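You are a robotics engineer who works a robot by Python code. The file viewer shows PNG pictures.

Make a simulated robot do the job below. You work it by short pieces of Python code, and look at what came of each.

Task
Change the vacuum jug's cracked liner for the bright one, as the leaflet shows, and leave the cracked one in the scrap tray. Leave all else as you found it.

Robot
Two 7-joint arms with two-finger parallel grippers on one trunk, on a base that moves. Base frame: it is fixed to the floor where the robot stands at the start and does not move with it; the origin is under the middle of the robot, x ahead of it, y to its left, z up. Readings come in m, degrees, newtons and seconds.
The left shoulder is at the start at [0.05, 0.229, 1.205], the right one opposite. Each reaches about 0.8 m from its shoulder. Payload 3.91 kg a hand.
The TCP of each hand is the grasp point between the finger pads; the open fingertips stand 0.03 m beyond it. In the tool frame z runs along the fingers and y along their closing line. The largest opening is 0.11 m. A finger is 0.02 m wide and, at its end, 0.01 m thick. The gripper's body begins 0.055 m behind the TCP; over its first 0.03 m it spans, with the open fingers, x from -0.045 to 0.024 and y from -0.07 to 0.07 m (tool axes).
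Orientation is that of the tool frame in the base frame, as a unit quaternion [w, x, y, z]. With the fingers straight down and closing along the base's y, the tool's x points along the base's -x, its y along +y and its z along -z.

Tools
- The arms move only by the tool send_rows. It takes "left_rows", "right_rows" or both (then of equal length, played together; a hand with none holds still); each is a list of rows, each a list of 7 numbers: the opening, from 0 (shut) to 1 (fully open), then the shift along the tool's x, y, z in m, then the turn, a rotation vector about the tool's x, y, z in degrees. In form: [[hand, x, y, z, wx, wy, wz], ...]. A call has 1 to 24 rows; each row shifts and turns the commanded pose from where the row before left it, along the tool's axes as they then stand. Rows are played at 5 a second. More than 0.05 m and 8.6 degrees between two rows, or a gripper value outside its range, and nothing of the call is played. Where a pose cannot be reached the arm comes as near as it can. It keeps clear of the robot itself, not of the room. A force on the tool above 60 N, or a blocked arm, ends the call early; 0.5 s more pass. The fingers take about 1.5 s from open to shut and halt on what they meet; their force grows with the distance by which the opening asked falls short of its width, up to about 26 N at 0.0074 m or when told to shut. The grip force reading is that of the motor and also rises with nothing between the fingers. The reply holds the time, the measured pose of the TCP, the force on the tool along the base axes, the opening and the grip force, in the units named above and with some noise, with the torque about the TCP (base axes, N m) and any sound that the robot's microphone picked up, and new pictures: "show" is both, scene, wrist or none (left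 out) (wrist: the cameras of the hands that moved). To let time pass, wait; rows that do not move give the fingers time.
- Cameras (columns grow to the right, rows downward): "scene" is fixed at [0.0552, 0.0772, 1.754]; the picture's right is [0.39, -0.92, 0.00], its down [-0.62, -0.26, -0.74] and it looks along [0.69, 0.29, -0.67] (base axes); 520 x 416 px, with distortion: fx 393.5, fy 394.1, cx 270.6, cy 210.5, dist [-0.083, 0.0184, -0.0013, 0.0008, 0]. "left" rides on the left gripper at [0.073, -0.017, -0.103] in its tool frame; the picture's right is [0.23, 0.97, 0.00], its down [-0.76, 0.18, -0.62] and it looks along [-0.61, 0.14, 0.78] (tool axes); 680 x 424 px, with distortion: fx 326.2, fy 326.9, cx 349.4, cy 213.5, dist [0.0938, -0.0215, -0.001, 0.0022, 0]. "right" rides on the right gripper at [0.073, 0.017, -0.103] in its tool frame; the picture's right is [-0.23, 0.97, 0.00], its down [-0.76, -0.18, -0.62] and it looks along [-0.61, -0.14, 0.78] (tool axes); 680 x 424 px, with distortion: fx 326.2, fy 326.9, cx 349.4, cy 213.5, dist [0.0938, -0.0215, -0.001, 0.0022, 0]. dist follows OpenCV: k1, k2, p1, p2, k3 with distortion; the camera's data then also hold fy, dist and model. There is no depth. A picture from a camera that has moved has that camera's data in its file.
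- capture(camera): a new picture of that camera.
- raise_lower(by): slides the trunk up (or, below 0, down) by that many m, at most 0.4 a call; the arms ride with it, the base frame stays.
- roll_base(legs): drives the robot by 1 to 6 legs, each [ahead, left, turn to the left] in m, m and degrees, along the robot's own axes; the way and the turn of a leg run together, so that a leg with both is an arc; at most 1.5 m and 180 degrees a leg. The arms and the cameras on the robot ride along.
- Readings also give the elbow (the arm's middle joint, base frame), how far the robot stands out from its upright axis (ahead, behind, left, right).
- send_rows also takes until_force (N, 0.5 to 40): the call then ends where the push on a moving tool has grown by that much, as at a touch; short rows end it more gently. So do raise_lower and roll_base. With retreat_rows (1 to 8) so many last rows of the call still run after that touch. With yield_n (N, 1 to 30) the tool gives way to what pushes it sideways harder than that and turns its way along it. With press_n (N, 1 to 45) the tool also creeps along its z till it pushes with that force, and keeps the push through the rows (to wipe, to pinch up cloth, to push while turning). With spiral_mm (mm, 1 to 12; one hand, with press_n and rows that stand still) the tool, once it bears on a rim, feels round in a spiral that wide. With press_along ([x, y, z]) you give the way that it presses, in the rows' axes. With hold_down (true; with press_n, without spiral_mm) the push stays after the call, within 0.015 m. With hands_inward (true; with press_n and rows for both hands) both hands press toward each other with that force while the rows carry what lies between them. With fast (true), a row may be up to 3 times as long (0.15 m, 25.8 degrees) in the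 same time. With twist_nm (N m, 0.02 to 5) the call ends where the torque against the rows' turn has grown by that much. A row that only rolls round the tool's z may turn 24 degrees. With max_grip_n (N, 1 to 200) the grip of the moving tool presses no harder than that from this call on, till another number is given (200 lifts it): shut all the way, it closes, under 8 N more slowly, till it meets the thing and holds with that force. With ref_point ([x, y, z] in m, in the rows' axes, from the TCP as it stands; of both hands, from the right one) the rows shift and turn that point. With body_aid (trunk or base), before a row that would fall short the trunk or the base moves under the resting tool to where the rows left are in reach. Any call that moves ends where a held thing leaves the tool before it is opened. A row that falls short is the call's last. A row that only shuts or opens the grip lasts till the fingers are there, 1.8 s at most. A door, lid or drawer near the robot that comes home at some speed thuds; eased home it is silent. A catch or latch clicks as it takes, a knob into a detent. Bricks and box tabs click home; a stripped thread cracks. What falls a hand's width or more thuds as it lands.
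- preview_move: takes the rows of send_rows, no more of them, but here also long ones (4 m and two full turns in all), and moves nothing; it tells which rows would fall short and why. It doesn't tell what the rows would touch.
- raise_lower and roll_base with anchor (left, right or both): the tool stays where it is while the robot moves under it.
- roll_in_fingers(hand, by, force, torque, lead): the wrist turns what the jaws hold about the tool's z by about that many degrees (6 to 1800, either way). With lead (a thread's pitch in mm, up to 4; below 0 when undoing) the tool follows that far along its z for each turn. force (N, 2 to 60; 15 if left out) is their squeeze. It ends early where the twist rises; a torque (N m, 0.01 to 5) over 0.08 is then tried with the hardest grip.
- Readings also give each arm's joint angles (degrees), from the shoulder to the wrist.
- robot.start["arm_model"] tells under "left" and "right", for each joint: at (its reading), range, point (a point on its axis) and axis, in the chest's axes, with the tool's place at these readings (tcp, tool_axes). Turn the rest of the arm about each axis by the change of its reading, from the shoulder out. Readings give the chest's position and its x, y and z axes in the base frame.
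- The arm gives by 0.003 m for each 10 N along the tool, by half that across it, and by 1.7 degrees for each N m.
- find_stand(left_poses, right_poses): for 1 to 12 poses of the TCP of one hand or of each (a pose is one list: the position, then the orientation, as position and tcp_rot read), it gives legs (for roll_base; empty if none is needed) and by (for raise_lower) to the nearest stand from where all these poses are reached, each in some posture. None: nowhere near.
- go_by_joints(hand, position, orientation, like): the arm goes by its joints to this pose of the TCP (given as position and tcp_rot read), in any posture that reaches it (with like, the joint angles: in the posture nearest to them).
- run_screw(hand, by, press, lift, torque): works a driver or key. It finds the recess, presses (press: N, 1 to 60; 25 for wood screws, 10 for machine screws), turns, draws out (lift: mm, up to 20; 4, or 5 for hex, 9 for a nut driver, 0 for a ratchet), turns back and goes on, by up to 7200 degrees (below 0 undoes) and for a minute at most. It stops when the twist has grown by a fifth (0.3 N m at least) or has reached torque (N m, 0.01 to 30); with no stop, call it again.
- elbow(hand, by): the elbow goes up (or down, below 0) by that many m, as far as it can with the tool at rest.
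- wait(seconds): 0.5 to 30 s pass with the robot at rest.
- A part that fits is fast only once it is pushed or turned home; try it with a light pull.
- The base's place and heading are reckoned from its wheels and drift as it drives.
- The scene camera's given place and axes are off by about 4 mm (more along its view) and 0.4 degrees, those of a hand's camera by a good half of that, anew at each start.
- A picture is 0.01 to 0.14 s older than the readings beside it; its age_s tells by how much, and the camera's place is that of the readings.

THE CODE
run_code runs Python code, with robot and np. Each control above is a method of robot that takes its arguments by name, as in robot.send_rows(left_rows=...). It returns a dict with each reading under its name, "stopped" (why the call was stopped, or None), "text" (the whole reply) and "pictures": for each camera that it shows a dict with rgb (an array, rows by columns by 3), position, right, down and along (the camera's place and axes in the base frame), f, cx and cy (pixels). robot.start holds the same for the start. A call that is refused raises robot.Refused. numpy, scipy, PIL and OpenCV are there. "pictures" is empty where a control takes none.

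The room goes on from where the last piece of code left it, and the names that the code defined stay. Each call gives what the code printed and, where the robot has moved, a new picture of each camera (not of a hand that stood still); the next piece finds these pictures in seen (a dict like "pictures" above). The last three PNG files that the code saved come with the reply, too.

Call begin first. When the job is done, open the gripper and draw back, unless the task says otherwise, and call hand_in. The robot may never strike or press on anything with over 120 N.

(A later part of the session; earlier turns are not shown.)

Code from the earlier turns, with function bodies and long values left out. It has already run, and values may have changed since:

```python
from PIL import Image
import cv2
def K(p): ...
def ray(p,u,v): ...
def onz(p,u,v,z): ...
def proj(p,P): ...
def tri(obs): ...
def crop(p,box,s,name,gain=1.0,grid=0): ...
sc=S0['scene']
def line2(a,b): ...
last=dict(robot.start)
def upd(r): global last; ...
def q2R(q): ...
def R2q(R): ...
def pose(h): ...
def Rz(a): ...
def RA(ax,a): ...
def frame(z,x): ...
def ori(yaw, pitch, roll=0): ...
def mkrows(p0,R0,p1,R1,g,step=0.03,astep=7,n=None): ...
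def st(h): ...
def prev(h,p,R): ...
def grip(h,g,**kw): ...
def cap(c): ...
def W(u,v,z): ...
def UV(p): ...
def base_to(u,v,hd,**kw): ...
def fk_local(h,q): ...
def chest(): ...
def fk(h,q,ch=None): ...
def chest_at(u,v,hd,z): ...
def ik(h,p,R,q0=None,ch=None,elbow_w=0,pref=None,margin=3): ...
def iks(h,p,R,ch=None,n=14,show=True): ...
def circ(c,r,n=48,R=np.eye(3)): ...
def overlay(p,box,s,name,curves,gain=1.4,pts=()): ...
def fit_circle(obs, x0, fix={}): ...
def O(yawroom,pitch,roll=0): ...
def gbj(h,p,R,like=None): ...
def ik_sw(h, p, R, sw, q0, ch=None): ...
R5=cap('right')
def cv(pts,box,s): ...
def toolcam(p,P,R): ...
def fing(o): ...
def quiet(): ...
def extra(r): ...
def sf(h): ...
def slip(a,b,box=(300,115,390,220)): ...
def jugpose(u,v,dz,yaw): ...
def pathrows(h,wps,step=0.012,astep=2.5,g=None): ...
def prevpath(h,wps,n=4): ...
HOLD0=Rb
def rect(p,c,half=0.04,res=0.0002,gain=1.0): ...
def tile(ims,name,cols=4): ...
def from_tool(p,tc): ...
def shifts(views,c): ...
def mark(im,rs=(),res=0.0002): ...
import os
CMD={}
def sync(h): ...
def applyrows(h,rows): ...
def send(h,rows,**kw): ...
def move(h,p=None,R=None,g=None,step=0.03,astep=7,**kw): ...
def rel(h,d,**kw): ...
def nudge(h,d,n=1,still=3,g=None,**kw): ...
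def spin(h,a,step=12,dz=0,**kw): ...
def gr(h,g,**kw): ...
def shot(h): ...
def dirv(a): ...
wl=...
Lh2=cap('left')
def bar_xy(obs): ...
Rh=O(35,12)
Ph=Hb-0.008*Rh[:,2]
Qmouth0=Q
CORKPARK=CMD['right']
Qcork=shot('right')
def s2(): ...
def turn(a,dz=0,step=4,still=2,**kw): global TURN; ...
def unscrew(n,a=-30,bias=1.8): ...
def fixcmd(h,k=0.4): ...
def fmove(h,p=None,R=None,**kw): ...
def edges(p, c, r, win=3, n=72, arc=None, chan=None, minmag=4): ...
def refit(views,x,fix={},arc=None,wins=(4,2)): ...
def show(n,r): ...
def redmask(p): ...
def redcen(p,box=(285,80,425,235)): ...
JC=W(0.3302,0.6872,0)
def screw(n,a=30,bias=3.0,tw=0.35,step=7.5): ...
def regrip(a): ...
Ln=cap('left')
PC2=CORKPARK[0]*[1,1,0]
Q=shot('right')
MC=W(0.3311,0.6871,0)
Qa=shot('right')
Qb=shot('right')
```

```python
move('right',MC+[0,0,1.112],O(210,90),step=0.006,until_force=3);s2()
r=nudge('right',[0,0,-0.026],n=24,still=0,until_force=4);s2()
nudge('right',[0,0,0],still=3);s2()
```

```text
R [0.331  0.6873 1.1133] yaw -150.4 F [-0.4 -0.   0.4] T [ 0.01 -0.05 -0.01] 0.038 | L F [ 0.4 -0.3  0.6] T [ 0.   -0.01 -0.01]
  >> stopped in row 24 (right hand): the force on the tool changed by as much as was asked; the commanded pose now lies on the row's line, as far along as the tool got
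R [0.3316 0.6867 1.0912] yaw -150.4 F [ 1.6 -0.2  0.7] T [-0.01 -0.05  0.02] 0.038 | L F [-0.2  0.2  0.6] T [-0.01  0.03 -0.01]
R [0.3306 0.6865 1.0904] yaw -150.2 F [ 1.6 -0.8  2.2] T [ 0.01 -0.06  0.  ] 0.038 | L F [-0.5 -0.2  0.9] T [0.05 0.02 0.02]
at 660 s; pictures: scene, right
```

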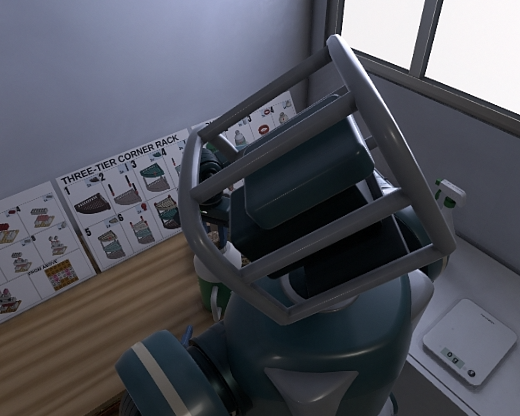

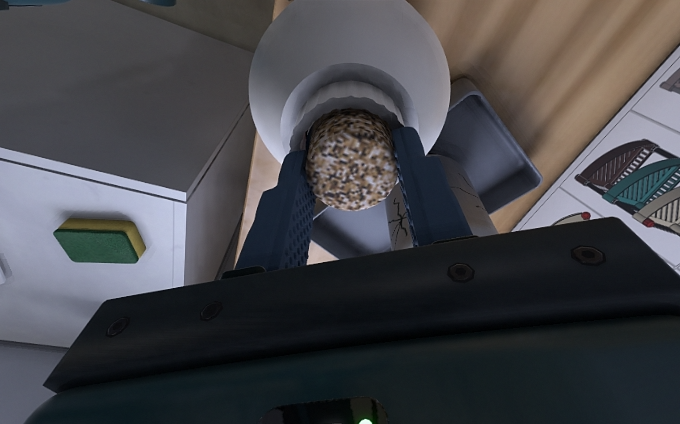

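```python
for i in range(2):
    nudge('right',[0,0,-0.001],still=3);s2()
nudge('right',[0,0,0.002],n=2,still=2);s2()
gr('right',0.38);gr('right',0.68)
fmove('right',MC+[0,0,1.125],O(210,90),step=0.008);Qa=shot('right')
fmove('right',MC+[0,0,1.125],O(120,90),astep=8.4);Qb=shot('right')
fmove('right',MC+[0,0,1.125],O(30,90),astep=8.4);Qc=shot('right')
tile([mark(rect(v,MC+[0,0,1.0775],0.035,gain=1.1),[0.0193]) for v in (Qa,Qb,Qc)]+[mark(rect(v,MC+[0,0,1.058],0.035,gain=1.1),[0.028]) for v in (Qa,Qb,Qc)],'a.png',3)
```

```text
R [0.3311 0.687  1.0913] yaw -149.8 F [ 1.4 -0.4  2.6] T [ 0.06 -0.11 -0.05] 0.038 | L F [ 0.  -0.2  0.1] T [ 0.    0.   -0.01]
R [0.3311 0.6867 1.0912] yaw -149.8 F [2.2 1.  4.5] T [ 0.08 -0.15 -0.02] 0.038 | L F [-0.4  0.1  0.2] T [-0.    0.02 -0.02]
R [0.3307 0.6869 1.0914] yaw -149.7 F [2.2 0.7 0. ] T [ 0.03 -0.09 -0.02] 0.038 | L F [-0.3 -0.7 -0.5] T [ 0.01 -0.02  0.  ]
at 671 s; pictures: scene, right, a.png
```

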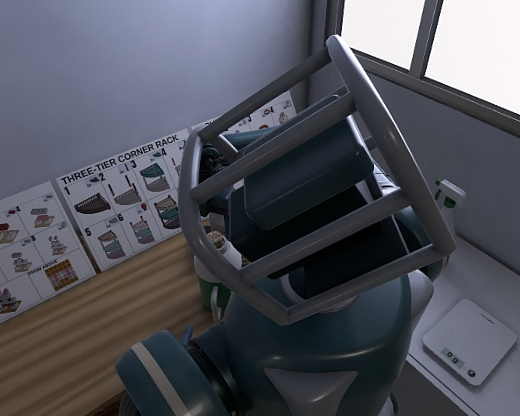

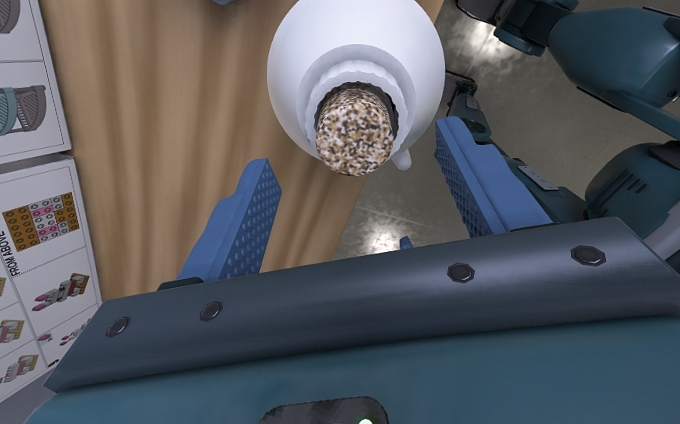

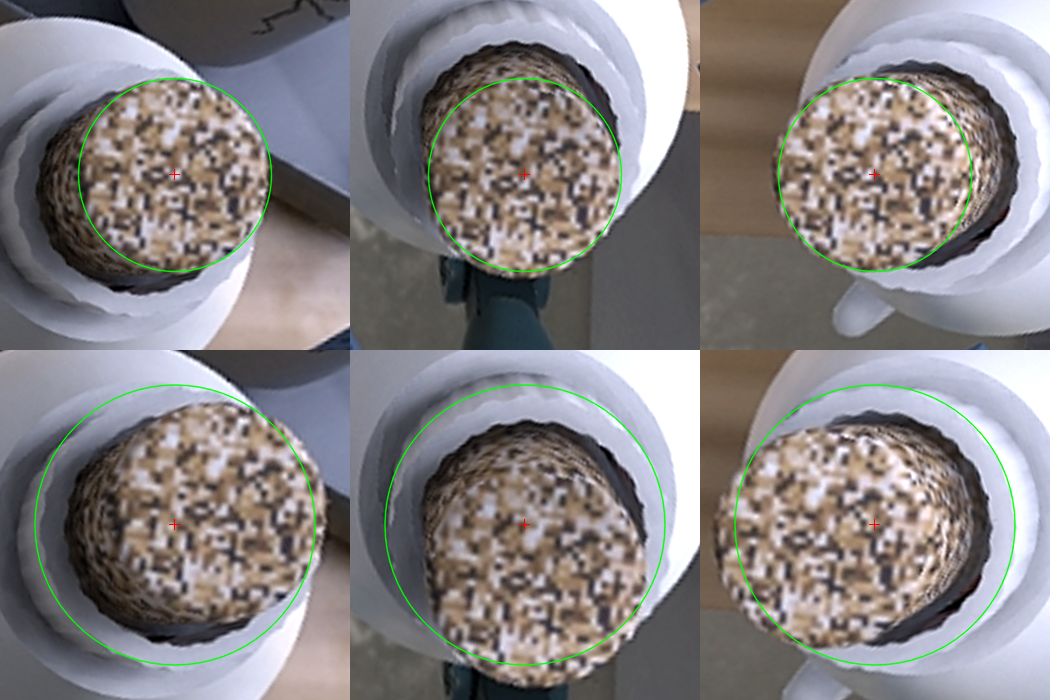

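```python
CC=W(0.3321,0.6863,0)
fmove('right',CC+[0,0,1.11],O(92,90),astep=8.4,g=0.68)
move('right',CC+[0,0,1.0715],step=0.005,until_force=4);s2()
gr('right',0.56);gr('right',0.0);nudge('right',[0,0,0],still=2);s2()
nudge('right',[0,0,0.006],n=5);s2()
if last['right_ft_force'][2]<-4.5:
    spin('right',-135,step=5);s2()
    nudge('right',W(0,-0.003,-0.002),n=3,still=2);s2()
    nudge('right',[0,0,-0.0035],n=5,still=3);s2()
```

```text
R [0.3318 0.6859 1.0733] yaw 92.1 F [0.7 0.6 0.3] T [-0.02 -0.05  0.03] 0.0752 | L F [-0.  -0.1  0.2] T [ 0.    0.01 -0.01]
R [0.3324 0.6861 1.072 ] yaw 92.0 F [1.1 0.7 1. ] T [ 0.06 -0.02  0.  ] 0.0562 | L F [0.6 0.4 0.6] T [ 0.04 -0.   -0.01]
R [0.3308 0.6873 1.0763] yaw 92.0 F [ 0.3  0.6 -5.5] T [-0.   -0.01  0.  ] 0.0562 | L F [ 0.4 -0.1  0.6] T [ 0.05 -0.02  0.01]
R [0.3316 0.6871 1.0746] yaw -132.5 F [ 0.5 -0.5 -5.9] T [ 0.   -0.01  0.04] 0.0562 | L F [-0.6 -0.1  0.6] T [-0.03  0.02  0.01]
R [0.3329 0.6841 1.0731] yaw -132.6 F [-0.5  1.1 -7. ] T [0.   0.04 0.06] 0.0562 | L F [-0.4 -0.5  0. ] T [0.   0.04 0.03]
R [0.3316 0.6833 1.0725] yaw -132.6 F [-1.1  0.5 -1.4] T [-0.05 -0.06 -0.03] 0.0562 | L F [ 0.5  0.8 -0.3] T [-0.02 -0.01  0.  ]
at 688 s; pictures: scene, right
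```

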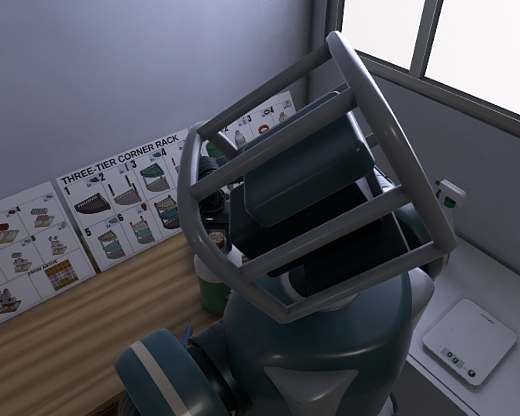

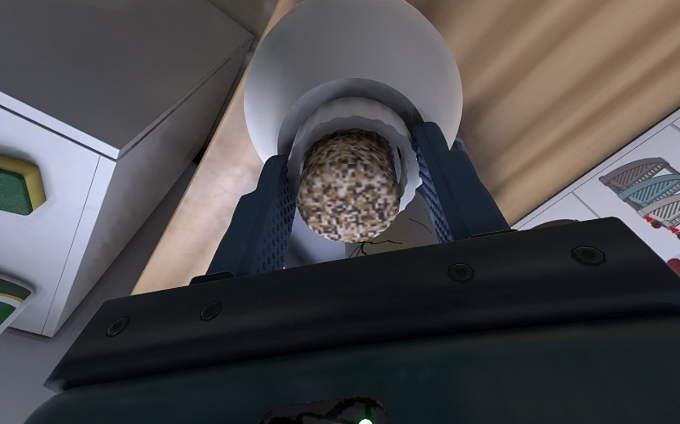

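```python
nudge('right',[0,0,-0.0004],still=1)
gr('right',0.54);gr('right',0.85)
CJ=W(0.332,0.6836,0)
fmove('right',CJ+[0,0,1.17],O(227,90),step=0.015)
fmove('right',CJ+[0,0,1.17],O(120,90),astep=8.4)
sync('left')
for p,R in [wl[2],wl[1],wl[0],(W(-0.05,0.66,1.26),O(22,22))]:
    move('left',p,R,g=1.0,step=0.025)
st('left');st('right');print(last['chest position'])
p,R=jugpose(0.332,0.6836,0.175,148)
prevpath('right',[(p,R)],n=12)
```

```text
left p [0.2708 0.6038 1.2606] z [ 0.919 -0.108 -0.379] x [ 0.377 -0.043  0.925] F [0.2, 0.8, -0.7] T [-0.02, 0.02, 0.0] open 0.11 gf 0.3 q [-0.7, 137.3, -25.4, 112.2, -146.4, -62.2, 62.5]
right p [0.6191 0.4429 1.1702] z [-0.001  0.001 -1.   ] x [-0.023  1.     0.001] F [1.1, 1.1, 0.4] T [0.03, 0.02, -0.02] open 0.0932 gf 0.1 q [101.1, 28.5, -86.1, 103.7, -78.3, 96.4, 46.4]
[0.3527, 0.1116, 1.2655]
every row is in reach
at 701 s; pictures: scene, right, left
```

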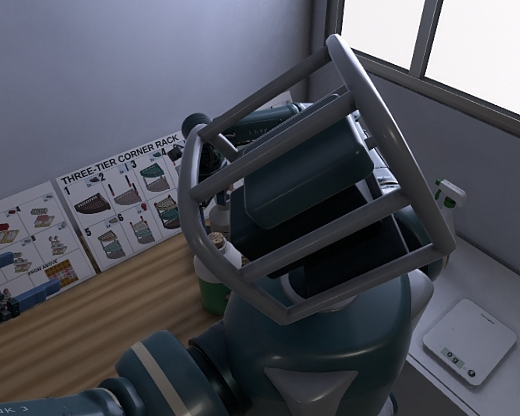

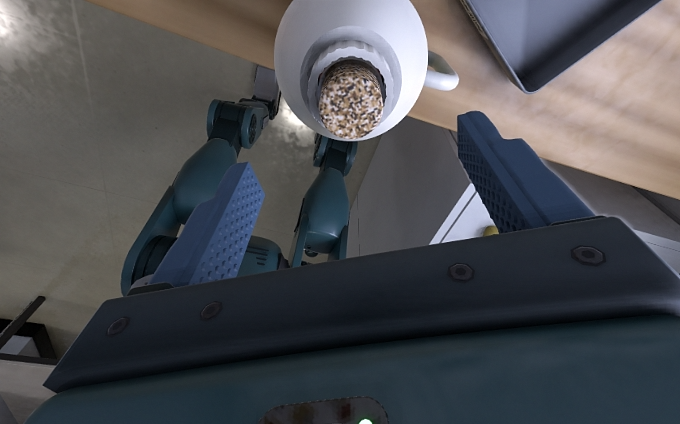

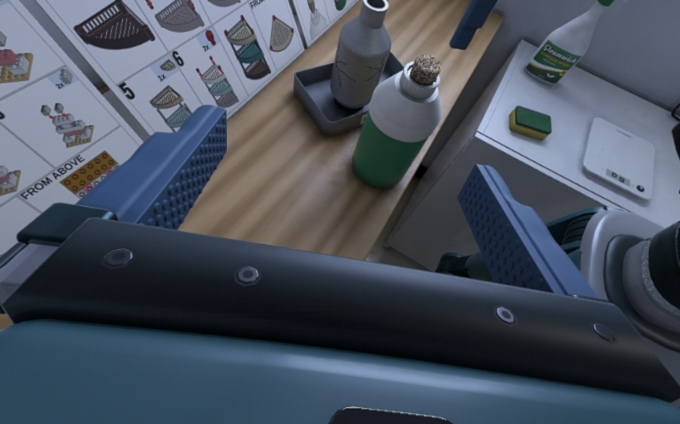

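```python
fmove('right',p,R,step=0.02,astep=6);st('right')
r=upd(robot.raise_lower(by=-0.093));extra(r);sync('right');sync('left');print(last['chest position']);st('right')
back=[jugpose(0.332,0.6836,0.068,148),jugpose(0.40,0.662,0.068,147),jugpose(0.48,0.655,0.068,143),jugpose(0.62,0.675,0.068,120),jugpose(0.74,0.75,0.068,93),jugpose(0.81,0.78,0.035,80),jugpose(0.95,0.83,0.025,60),jugpose(0.9894,0.8523,0.015,53)]
prevpath('right',[jugpose(0.332,0.6836,0.0,148)]+back[:5],n=4)
prevpath('right',back,n=3)
```

```text
right p [0.6246 0.4291 1.2345] z [-0.474  0.837 -0.274] x [-0.137  0.237  0.962] F [-0.4, 0.2, -0.6] T [0.0, 0.0, -0.01] open 0.0932 gf 0.0 q [79.2, 67.8, -72.7, 136.5, -110.5, 26.1, 23.6]
[0.3546, 0.1124, 1.1727]
right p [0.6237 0.4293 1.1411] z [-0.472  0.837 -0.276] x [-0.138  0.239  0.961] F [-1.1, 0.3, -0.4] T [-0.03, 0.01, -0.04] open 0.0932 gf 0.0 q [79.7, 67.9, -73.9, 136.6, -111.4, 25.6, 24.3]
every row is in reach
every row is in reach
at 706 s; pictures: scene, right, left
```

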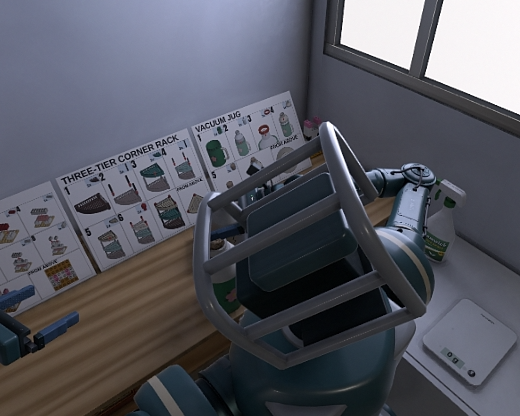

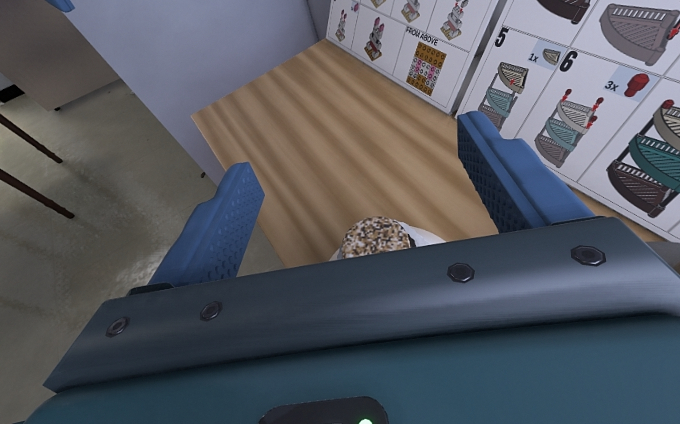

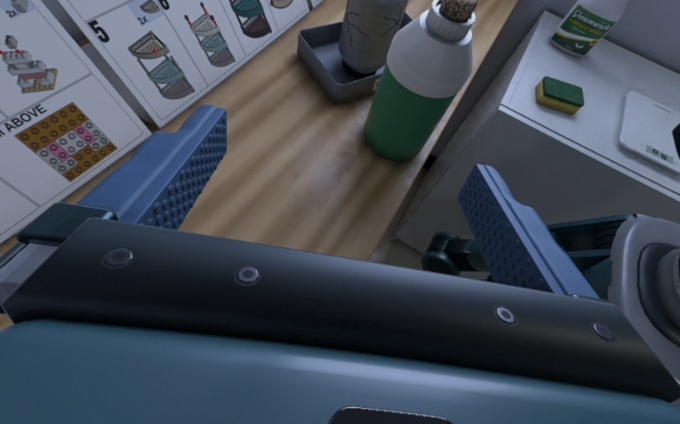

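```python
fmove('right',*jugpose(0.332,0.6836,0.025,148),g=0.8,step=0.012)
move('right',*jugpose(0.332,0.6836,-0.0035,148),step=0.004,until_force=4);s2()
Q=cap('right')
gr('right',0.58);gr('right',0.0);nudge('right',[0,0,0],still=2);s2()
Ha=cap('right')
for i in range(5):
    nudge('right',[0,0,0.002],n=2,still=2);s2()
Hb_=cap('right');print(slip(Ha,Hb_))
tile([cv2.resize(q['rgb'][80:280,250:480],None,fx=2.2,fy=2.2,interpolation=cv2.INTER_CUBIC) for q in(Ha,Hb_,HOLD0)],'a.png',3)
```

```text
R [0.3423 0.6775 1.0544] yaw 148.4 F [-0.3  0.1 -0.8] T [-0.05 -0.01  0.01] 0.0879 | L F [ 0.8  1.3 -0.4] T [0.   0.01 0.03]
R [0.3436 0.6771 1.0564] yaw 147.9 F [-1.  1.  4.] T [ 0.14  0.12 -0.06] 0.0569 | L F [ 0.3 -0.3  0.2] T [0.02 0.   0.02]
R [0.3438 0.6771 1.0564] yaw 147.9 F [-2.   1.  -0.2] T [0.17 0.19 0.03] 0.0569 | L F [0.3 0.3 0.4] T [ 0.02  0.01 -0.02]
R [0.3425 0.6776 1.0561] yaw 147.3 F [ 0.2 -0.7 -7. ] T [-0.02 -0.02 -0.01] 0.0569 | L F [0.4 0.1 0.7] T [-0.    0.01  0.  ]
R [0.3429 0.6767 1.0598] yaw 147.6 F [ 0.5 -0.1 -5.8] T [ 0.02 -0.04  0.05] 0.0569 | L F [-0.  -0.6  0. ] T [ 0.    0.01 -0.01]
R [0.3429 0.6779 1.0607] yaw 147.7 F [ 0.4  0.  -6.6] T [-0.07 -0.05 -0.02] 0.0569 | L F [-0.2  0.5 -1.3] T [-0.02 -0.01 -0.02]
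R [0.3431 0.6786 1.0635] yaw 147.6 F [ 0.8  0.2 -6.4] T [-0.06 -0.08 -0.01] 0.0569 | L F [-0.3 -0.9 -0.5] T [0.03 0.04 0.  ]
(-0.01, 0.32, 0.98)
at 716 s; pictures: scene, right, a.png
```

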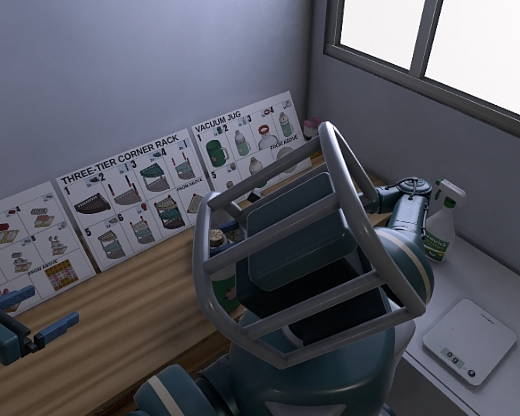

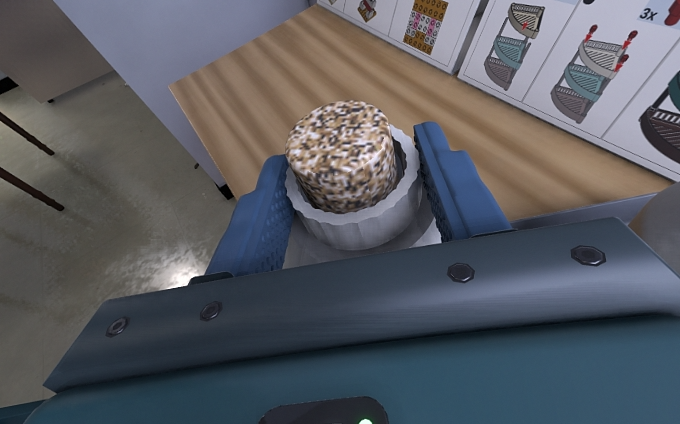

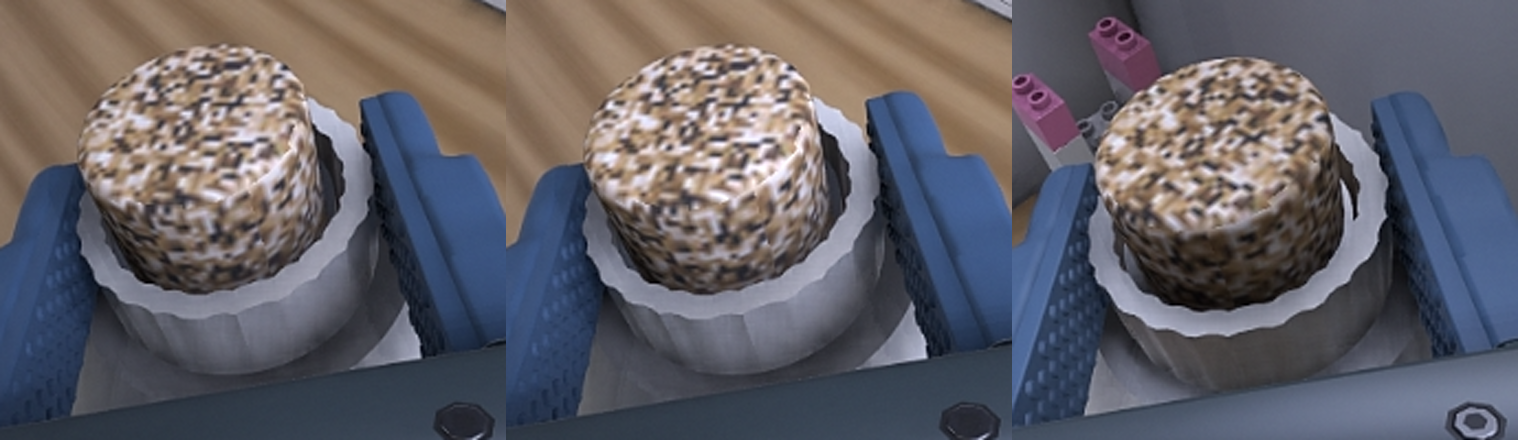

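```python
nudge('right',[0,0,-0.0085],n=8,still=2);s2()
gr('right',0.54);gr('right',0.68)
nudge('right',0.004*dirv(148)+[0,0,-0.0008],n=2,still=2);s2()
gr('right',0.57);gr('right',0.0);nudge('right',[0,0,0],still=2);s2()
Ha=cap('right')
for i in range(5):
    nudge('right',[0,0,0.002],n=2,still=2);s2()
nudge('right',[0,0,0.008]);nudge('right',[0,0,-0.008]);upd(robot.wait(seconds=2));s2()
HOLD1=cap('right');print(slip(Ha,HOLD1))
tile([cv2.resize(q['rgb'][80:280,250:480],None,fx=2.2,fy=2.2,interpolation=cv2.INTER_CUBIC) for q in(Ha,HOLD1,HOLD0)],'a.png',3)
```

```text
R [0.3429 0.678  1.0564] yaw 147.5 F [ 0.7 -0.3 -3.1] T [-0.04 -0.05 -0.01] 0.0569 | L F [-0.7 -0.2  0.7] T [ 0.   -0.02 -0.03]
R [0.3399 0.6794 1.0565] yaw 148.2 F [-0.5 -0.6  0.4] T [0.   0.01 0.  ] 0.0743 | L F [0.8 0.8 0.6] T [ 0.01 -0.03  0.  ]
R [0.3404 0.6785 1.0561] yaw 148.5 F [0.7 0.  2.5] T [-0.05  0.02  0.  ] 0.057 | L F [ 0.7 -0.2 -0.2] T [ 0.03 -0.01 -0.03]
R [0.3403 0.6786 1.0561] yaw 148.2 F [-0.4 -0.9 -2.7] T [-0.03 -0.01  0.  ] 0.057 | L F [-0.4  0.3  0.3] T [-0.03 -0.04 -0.02]
R [0.3389 0.6808 1.0579] yaw 148.2 F [-0.6  0.6 -7. ] T [-0.04 -0.03  0.02] 0.057 | L F [-0.9 -0.7 -0.1] T [0.   0.01 0.01]
R [0.3397 0.6792 1.0611] yaw 148.5 F [-0.2 -0.5 -6.6] T [ 0.01 -0.05 -0.02] 0.057 | L F [ 0.3 -0.5  0.3] T [ 0.04 -0.03  0.03]
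R [0.3393 0.6786 1.0638] yaw 148.2 F [-0.4  0.5 -5.1] T [-0.02 -0.05  0.01] 0.057 | L F [ 0.8 -0.7  0.9] T [ 0.02 -0.01 -0.01]
R [0.34   0.6804 1.0645] yaw 148.2 F [-0.3  0.3 -7.4] T [-0.02 -0.05  0.  ] 0.057 | L F [-0.  -0.1 -0.8] T [ 0.04 -0.03 -0.01]
R [0.3399 0.6808 1.0649] yaw 148.1 F [ 0.6  0.9 -6. ] T [-0.06 -0.01 -0.01] 0.057 | L F [-0.  -0.8  0.2] T [-0.01  0.   -0.02]
(-0.11, 0.09, 0.98)
at 732 s; pictures: scene, right, a.png
```

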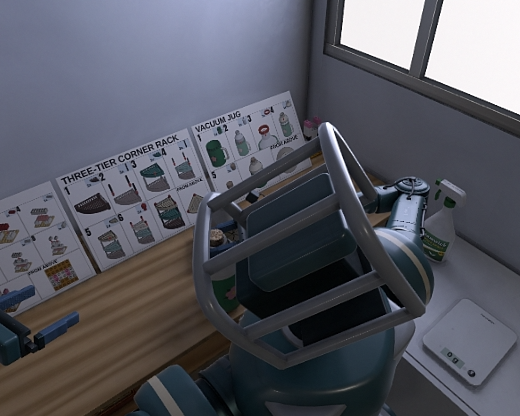

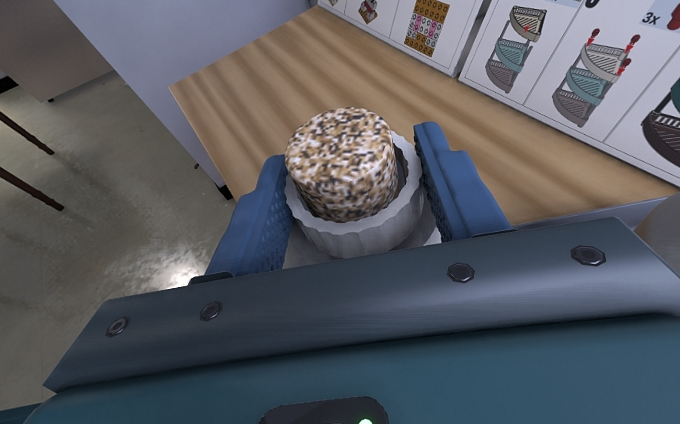

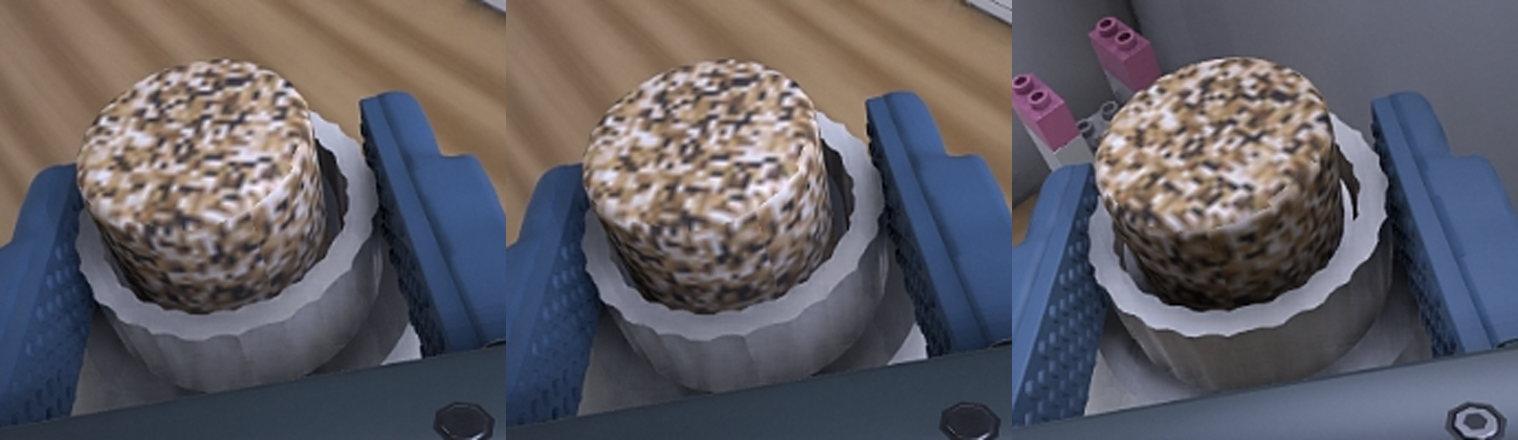

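```python
def carry(wps,step=0.009,astep=2):
    p0,R0=CMD['right'];rows=[]
    for p1,R1 in wps:
        rows+=mkrows(p0,R0,p1,R1,0.0,step,astep);p0,R0=p1,R1
    r=send('right',rows);s2();st('right');print(slip(HOLD1,cap('right')),last['chest position']);return r
carry(back[:1],0.006)
carry(back[1:3])
Lx=cap('left');crop(Lx,(260,0,600,220),3,'a.png',1.5,20)
```

```text
R [0.343  0.6772 1.1276] yaw 148.4 F [-0.1 -0.5 -5.9] T [-0.04 -0.02  0.02] 0.057 | L F [ 0.1 -0.   0.7] T [0.03 0.04 0.  ]
right p [0.6246 0.4315 1.1276] z [-0.477  0.833 -0.28 ] x [-0.139  0.243  0.96 ] F [-0.3, -0.4, -5.9] T [-0.04, 0.0, 0.02] open 0.057 gf 26.2 q [79.8, 68.2, -77.0, 136.3, -113.5, 23.1, 24.3]
(0.02, 0.03, 1.0) [0.3534, 0.114, 1.1718]
R [0.4907 0.648  1.1268] yaw 142.4 F [-0.3 -0.1 -6. ] T [ 0.01 -0.04  0.03] 0.057 | L F [-0.1  0.3 -0.8] T [ 0.04 -0.03 -0.03]
right p [0.7404 0.3353 1.1268] z [-0.403  0.873 -0.277] x [-0.112  0.253  0.961] F [-0.3, 0.0, -6.0] T [-0.01, -0.04, 0.03] open 0.057 gf 25.6 q [80.3, 100.2, -79.5, 135.5, -40.4, 23.5, -50.2]
(0.01, 0.15, 1.0) [0.3535, 0.1139, 1.1718]
at 738 s; pictures: scene, right, a.png
```

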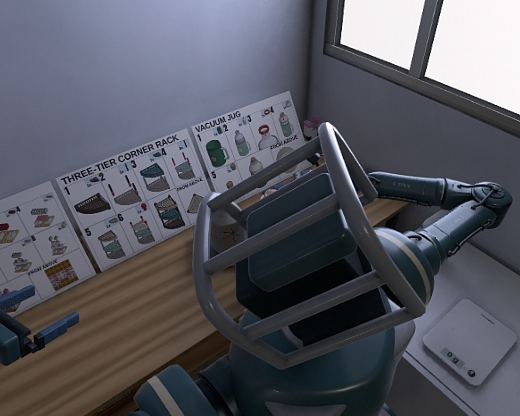

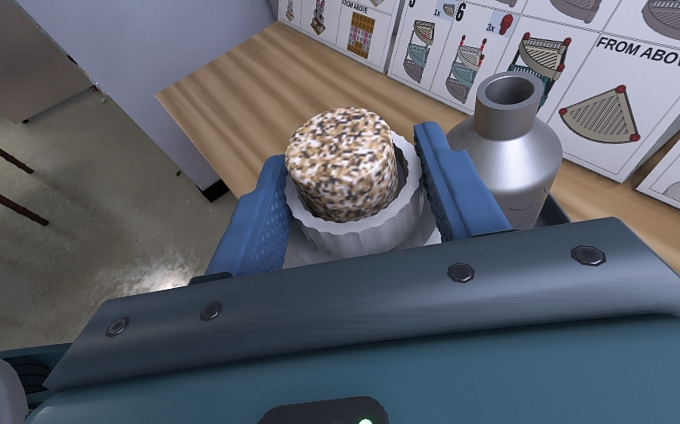

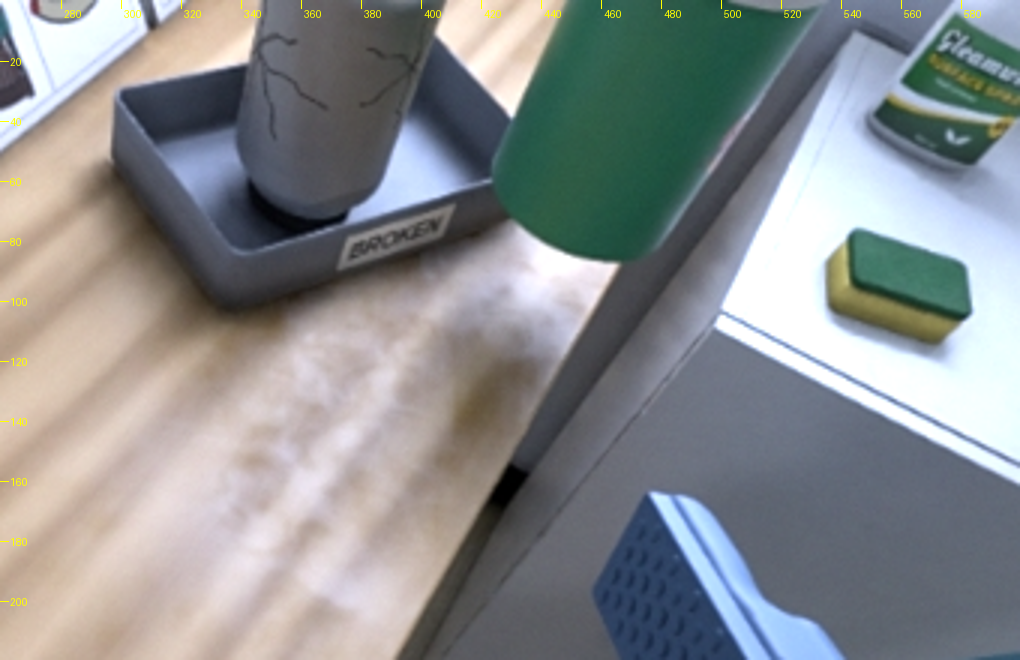

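```python
r=carry(back[3:6])
if not r['stopped']: r=carry(back[6:],0.008,1.5)
```

```text
R [0.8092 0.7684 1.0932] yaw 79.7 F [-0.   0.2 -6.3] T [-0.06  0.02 -0.02] 0.057 | L F [-0.3 -0.1  0. ] T [-0.    0.01  0.02]
right p [1.0778 0.2892 1.0932] z [ 0.597  0.753 -0.277] x [0.174 0.216 0.961] F [0.1, 0.2, -6.3] T [-0.04, 0.05, -0.02] open 0.057 gf 25.6 q [1.0, 115.6, -30.3, 106.0, -32.9, -20.2, -31.4]
(0.0, 0.4, 0.93) [0.3543, 0.1123, 1.1766]
R [0.9815 0.8431 1.0714] yaw 52.9 F [ 0.5 -1.2 -5.4] T [-0.02 -0.01  0.  ] 0.057 | L F [ 0.  -1.1 -0.2] T [-0.01 -0.03  0.02]
right p [1.2648 0.2726 1.0714] z [ 0.871  0.402 -0.282] x [0.257 0.117 0.959] F [-0.1, -1.3, -5.4] T [-0.02, 0.0, 0.0] open 0.057 gf 25.9 q [-51.4, 125.0, -0.7, 62.1, -6.0, -17.8, -26.3]
(-0.03, 0.39, 0.95) [0.3546, 0.1122, 1.1766]
at 754 s; pictures: scene, right
```

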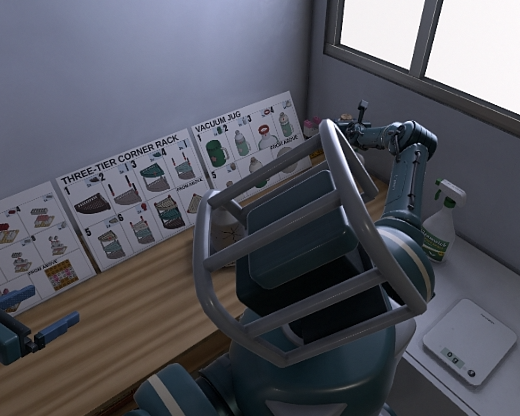

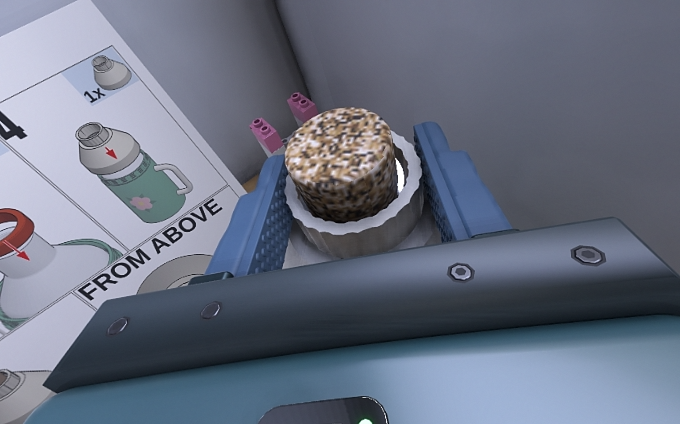

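```python
nudge('right',[0,0,-0.010],n=6,still=1);s2()
r=nudge('right',[0,0,-0.012],n=16,still=0,until_force=4);s2()
nudge('right',[0,0,0],still=3);s2()
for i in range(4):
    if last['right_ft_force'][2]<-1.2: nudge('right',[0,0,-0.0008],still=3);s2()
if last['right_ft_force'][2]>-1.5:
    gr('right',0.55);gr('right',0.85);s2()
    p,R=CMD['right']
    prevpath('right',[(p-0.10*R[:,2]+[0,0,0.02],R),(W(0.89,0.765,1.11),O(53,24))])
    move('right',p-0.10*R[:,2]+[0,0,0.02],R,step=0.01,until_force=4);st('right')
    move('right',W(0.89,0.765,1.11),O(53,24),g=1.0,step=0.015);st('right')
    Rend=cap('right')
    tile([Rend['rgb'][0:280,200:600],R5['rgb'][0:280,200:600]],'a.png',2)
```

```text
R [0.9819 0.8443 1.062 ] yaw 53.0 F [-1.4  0.7 -6.1] T [-0.01  0.04  0.01] 0.057 | L F [ 0.3 -0.5  0. ] T [ 0.04 -0.01  0.03]
  >> stopped in row 12 (right hand): the force on the tool changed by as much as was asked; the commanded pose now lies on the row's line, as far along as the tool got
R [0.9819 0.843  1.0575] yaw 53.5 F [ 0.  -0.9 -3.3] T [ 0.03 -0.11  0.03] 0.057 | L F [ 0.2 -0.1  0.2] T [ 0.03  0.01 -0.04]
R [0.982  0.8431 1.0575] yaw 53.5 F [-1.   0.1 -2.7] T [ 0.06 -0.03  0.  ] 0.057 | L F [-0.3 -0.4 -0.7] T [ 0.   -0.01 -0.01]
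R [0.9819 0.8432 1.0574] yaw 53.5 F [-0.2 -0.8 -0.9] T [-0.   -0.06 -0.01] 0.057 | L F [-0.3 -0.4  0.4] T [0.02 0.02 0.02]
R [0.9821 0.8424 1.0551] yaw 53.1 F [ 0.1 -0.4 -0.9] T [-0.01  0.03  0.01] 0.0938 | L F [-0.6 -0.4 -0.5] T [ 0.    0.01 -0.01]
every row is in reach
right p [1.1773 0.2332 1.1021] z [ 0.872  0.405 -0.274] x [0.249 0.115 0.962] F [0.1, 0.3, 0.3] T [-0.01, 0.0, -0.03] open 0.0938 gf 0.0 q [-20.2, 127.3, -24.1, 93.4, -2.8, -30.9, -32.2]
  off by [-0.0028  0.0004 -0.0023] 0.7
right p [1.1444 0.248  1.1077] z [ 0.835  0.372 -0.406] x [0.373 0.16  0.914] F [-0.3, 0.7, 0.1] T [0.03, 0.02, 0.0] open 0.1099 gf 0.1 q [-20.6, 137.8, -25.9, 98.3, 11.6, -25.1, -34.8]
at 770 s; pictures: scene, right, a.png
```

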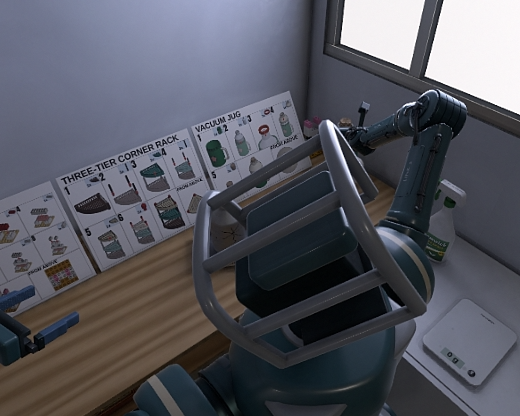

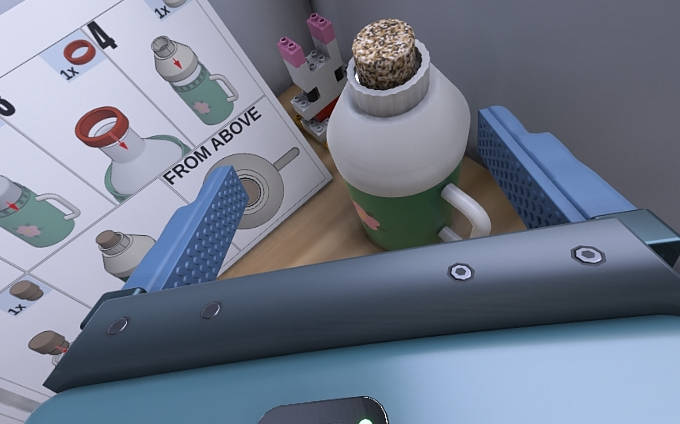

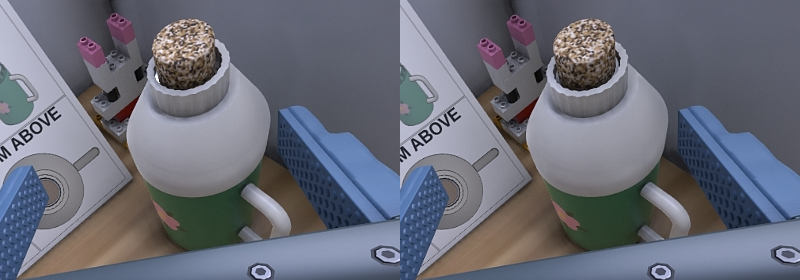

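```python
prevpath('right',[(W(0.80,0.72,1.14),O(62,25))])
move('right',W(0.80,0.72,1.14),O(62,25),step=0.015);st('right')
r=upd(robot.raise_lower(by=0.04));extra(r)
r=base_to(0.0,-0.01,61.5)
Sf=cap('scene')
Image.fromarray(np.hstack([sc['rgb'],Sf['rgb']])).resize((1560,624),Image.BICUBIC).save('a.png')
crop(Sf,(170,80,400,290),5,'b.png',1.6)
st('left');st('right')
```

```text
every row is in reach
right p [1.046  0.2519 1.1388] z [ 0.755  0.499 -0.425] x [0.358 0.228 0.905] F [-0.2, -0.3, 0.3] T [-0.01, -0.02, 0.01] open 0.1099 gf 0.1 q [3.1, 135.6, -29.6, 118.9, 20.5, -28.2, -57.0]
base [-0.0014 -0.0081  0.    ] 60.8 stopped None dt 3.2000000000000455 [0.512, 0.295, 0.524, 0.613]
left p [-0.0867  0.4855  1.2073] z [ 0.92  -0.109 -0.377] x [ 0.374 -0.044  0.926] F [-0.7, -0.6, -0.2] T [0.02, -0.02, 0.01] open 0.11 gf 0.0 q [-0.5, 136.8, -25.4, 112.2, -146.8, -61.8, 62.6]
right p [0.6871 0.1282 1.1803] z [ 0.758  0.494 -0.426] x [0.36  0.228 0.905] F [-0.4, 0.9, 0.1] T [0.0, -0.03, -0.01] open 0.1099 gf 0.1 q [3.2, 135.8, -29.5, 118.7, 21.2, -28.0, -57.5]
at 776 s; pictures: scene, right, left, a.png, b.png
```

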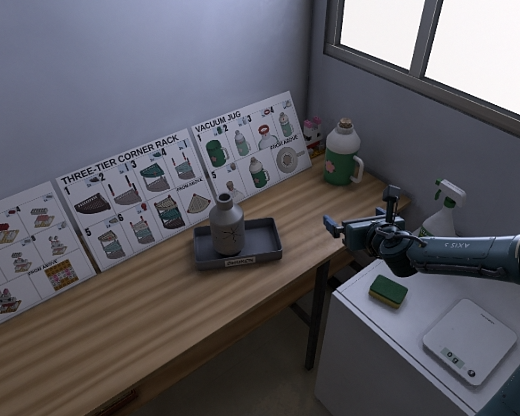

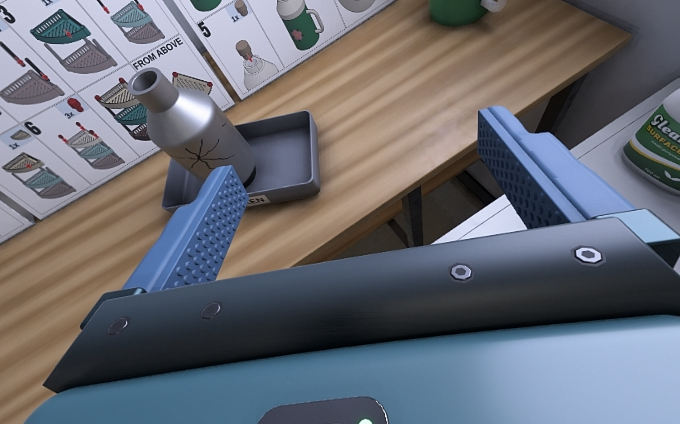

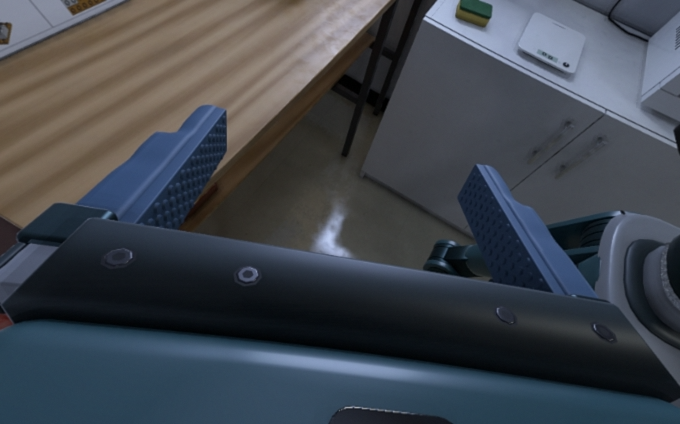

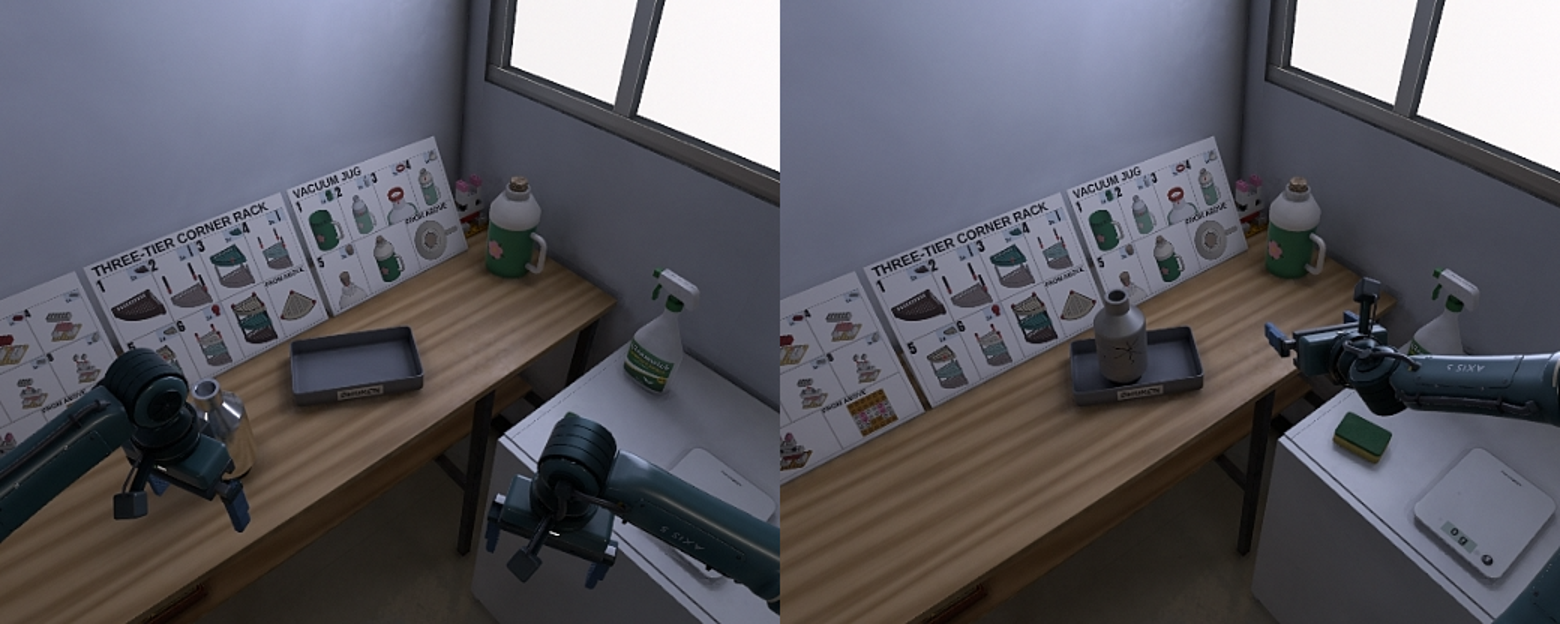

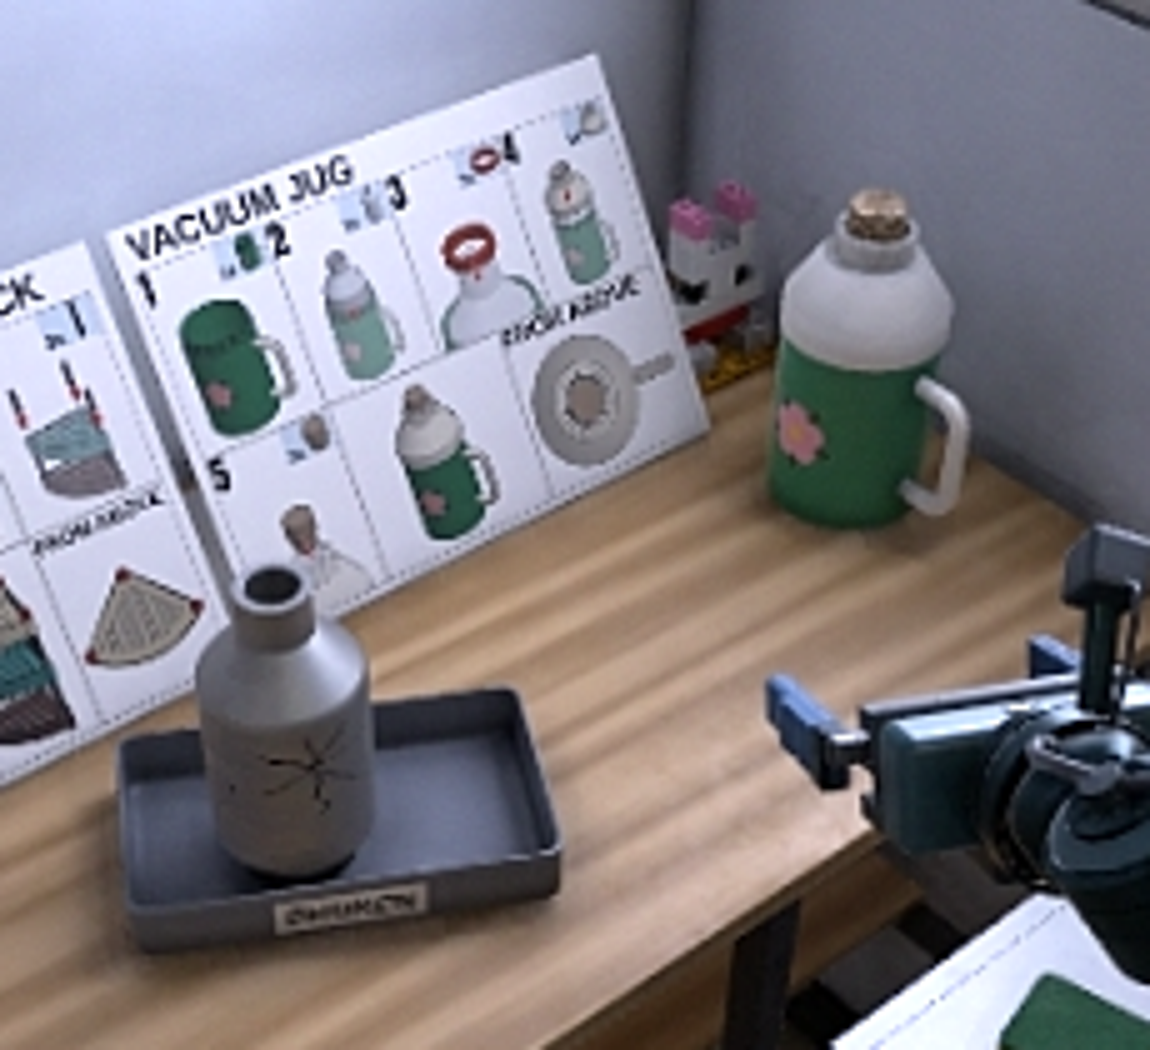

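Request:
hand_in()

```text
Handed in.
```

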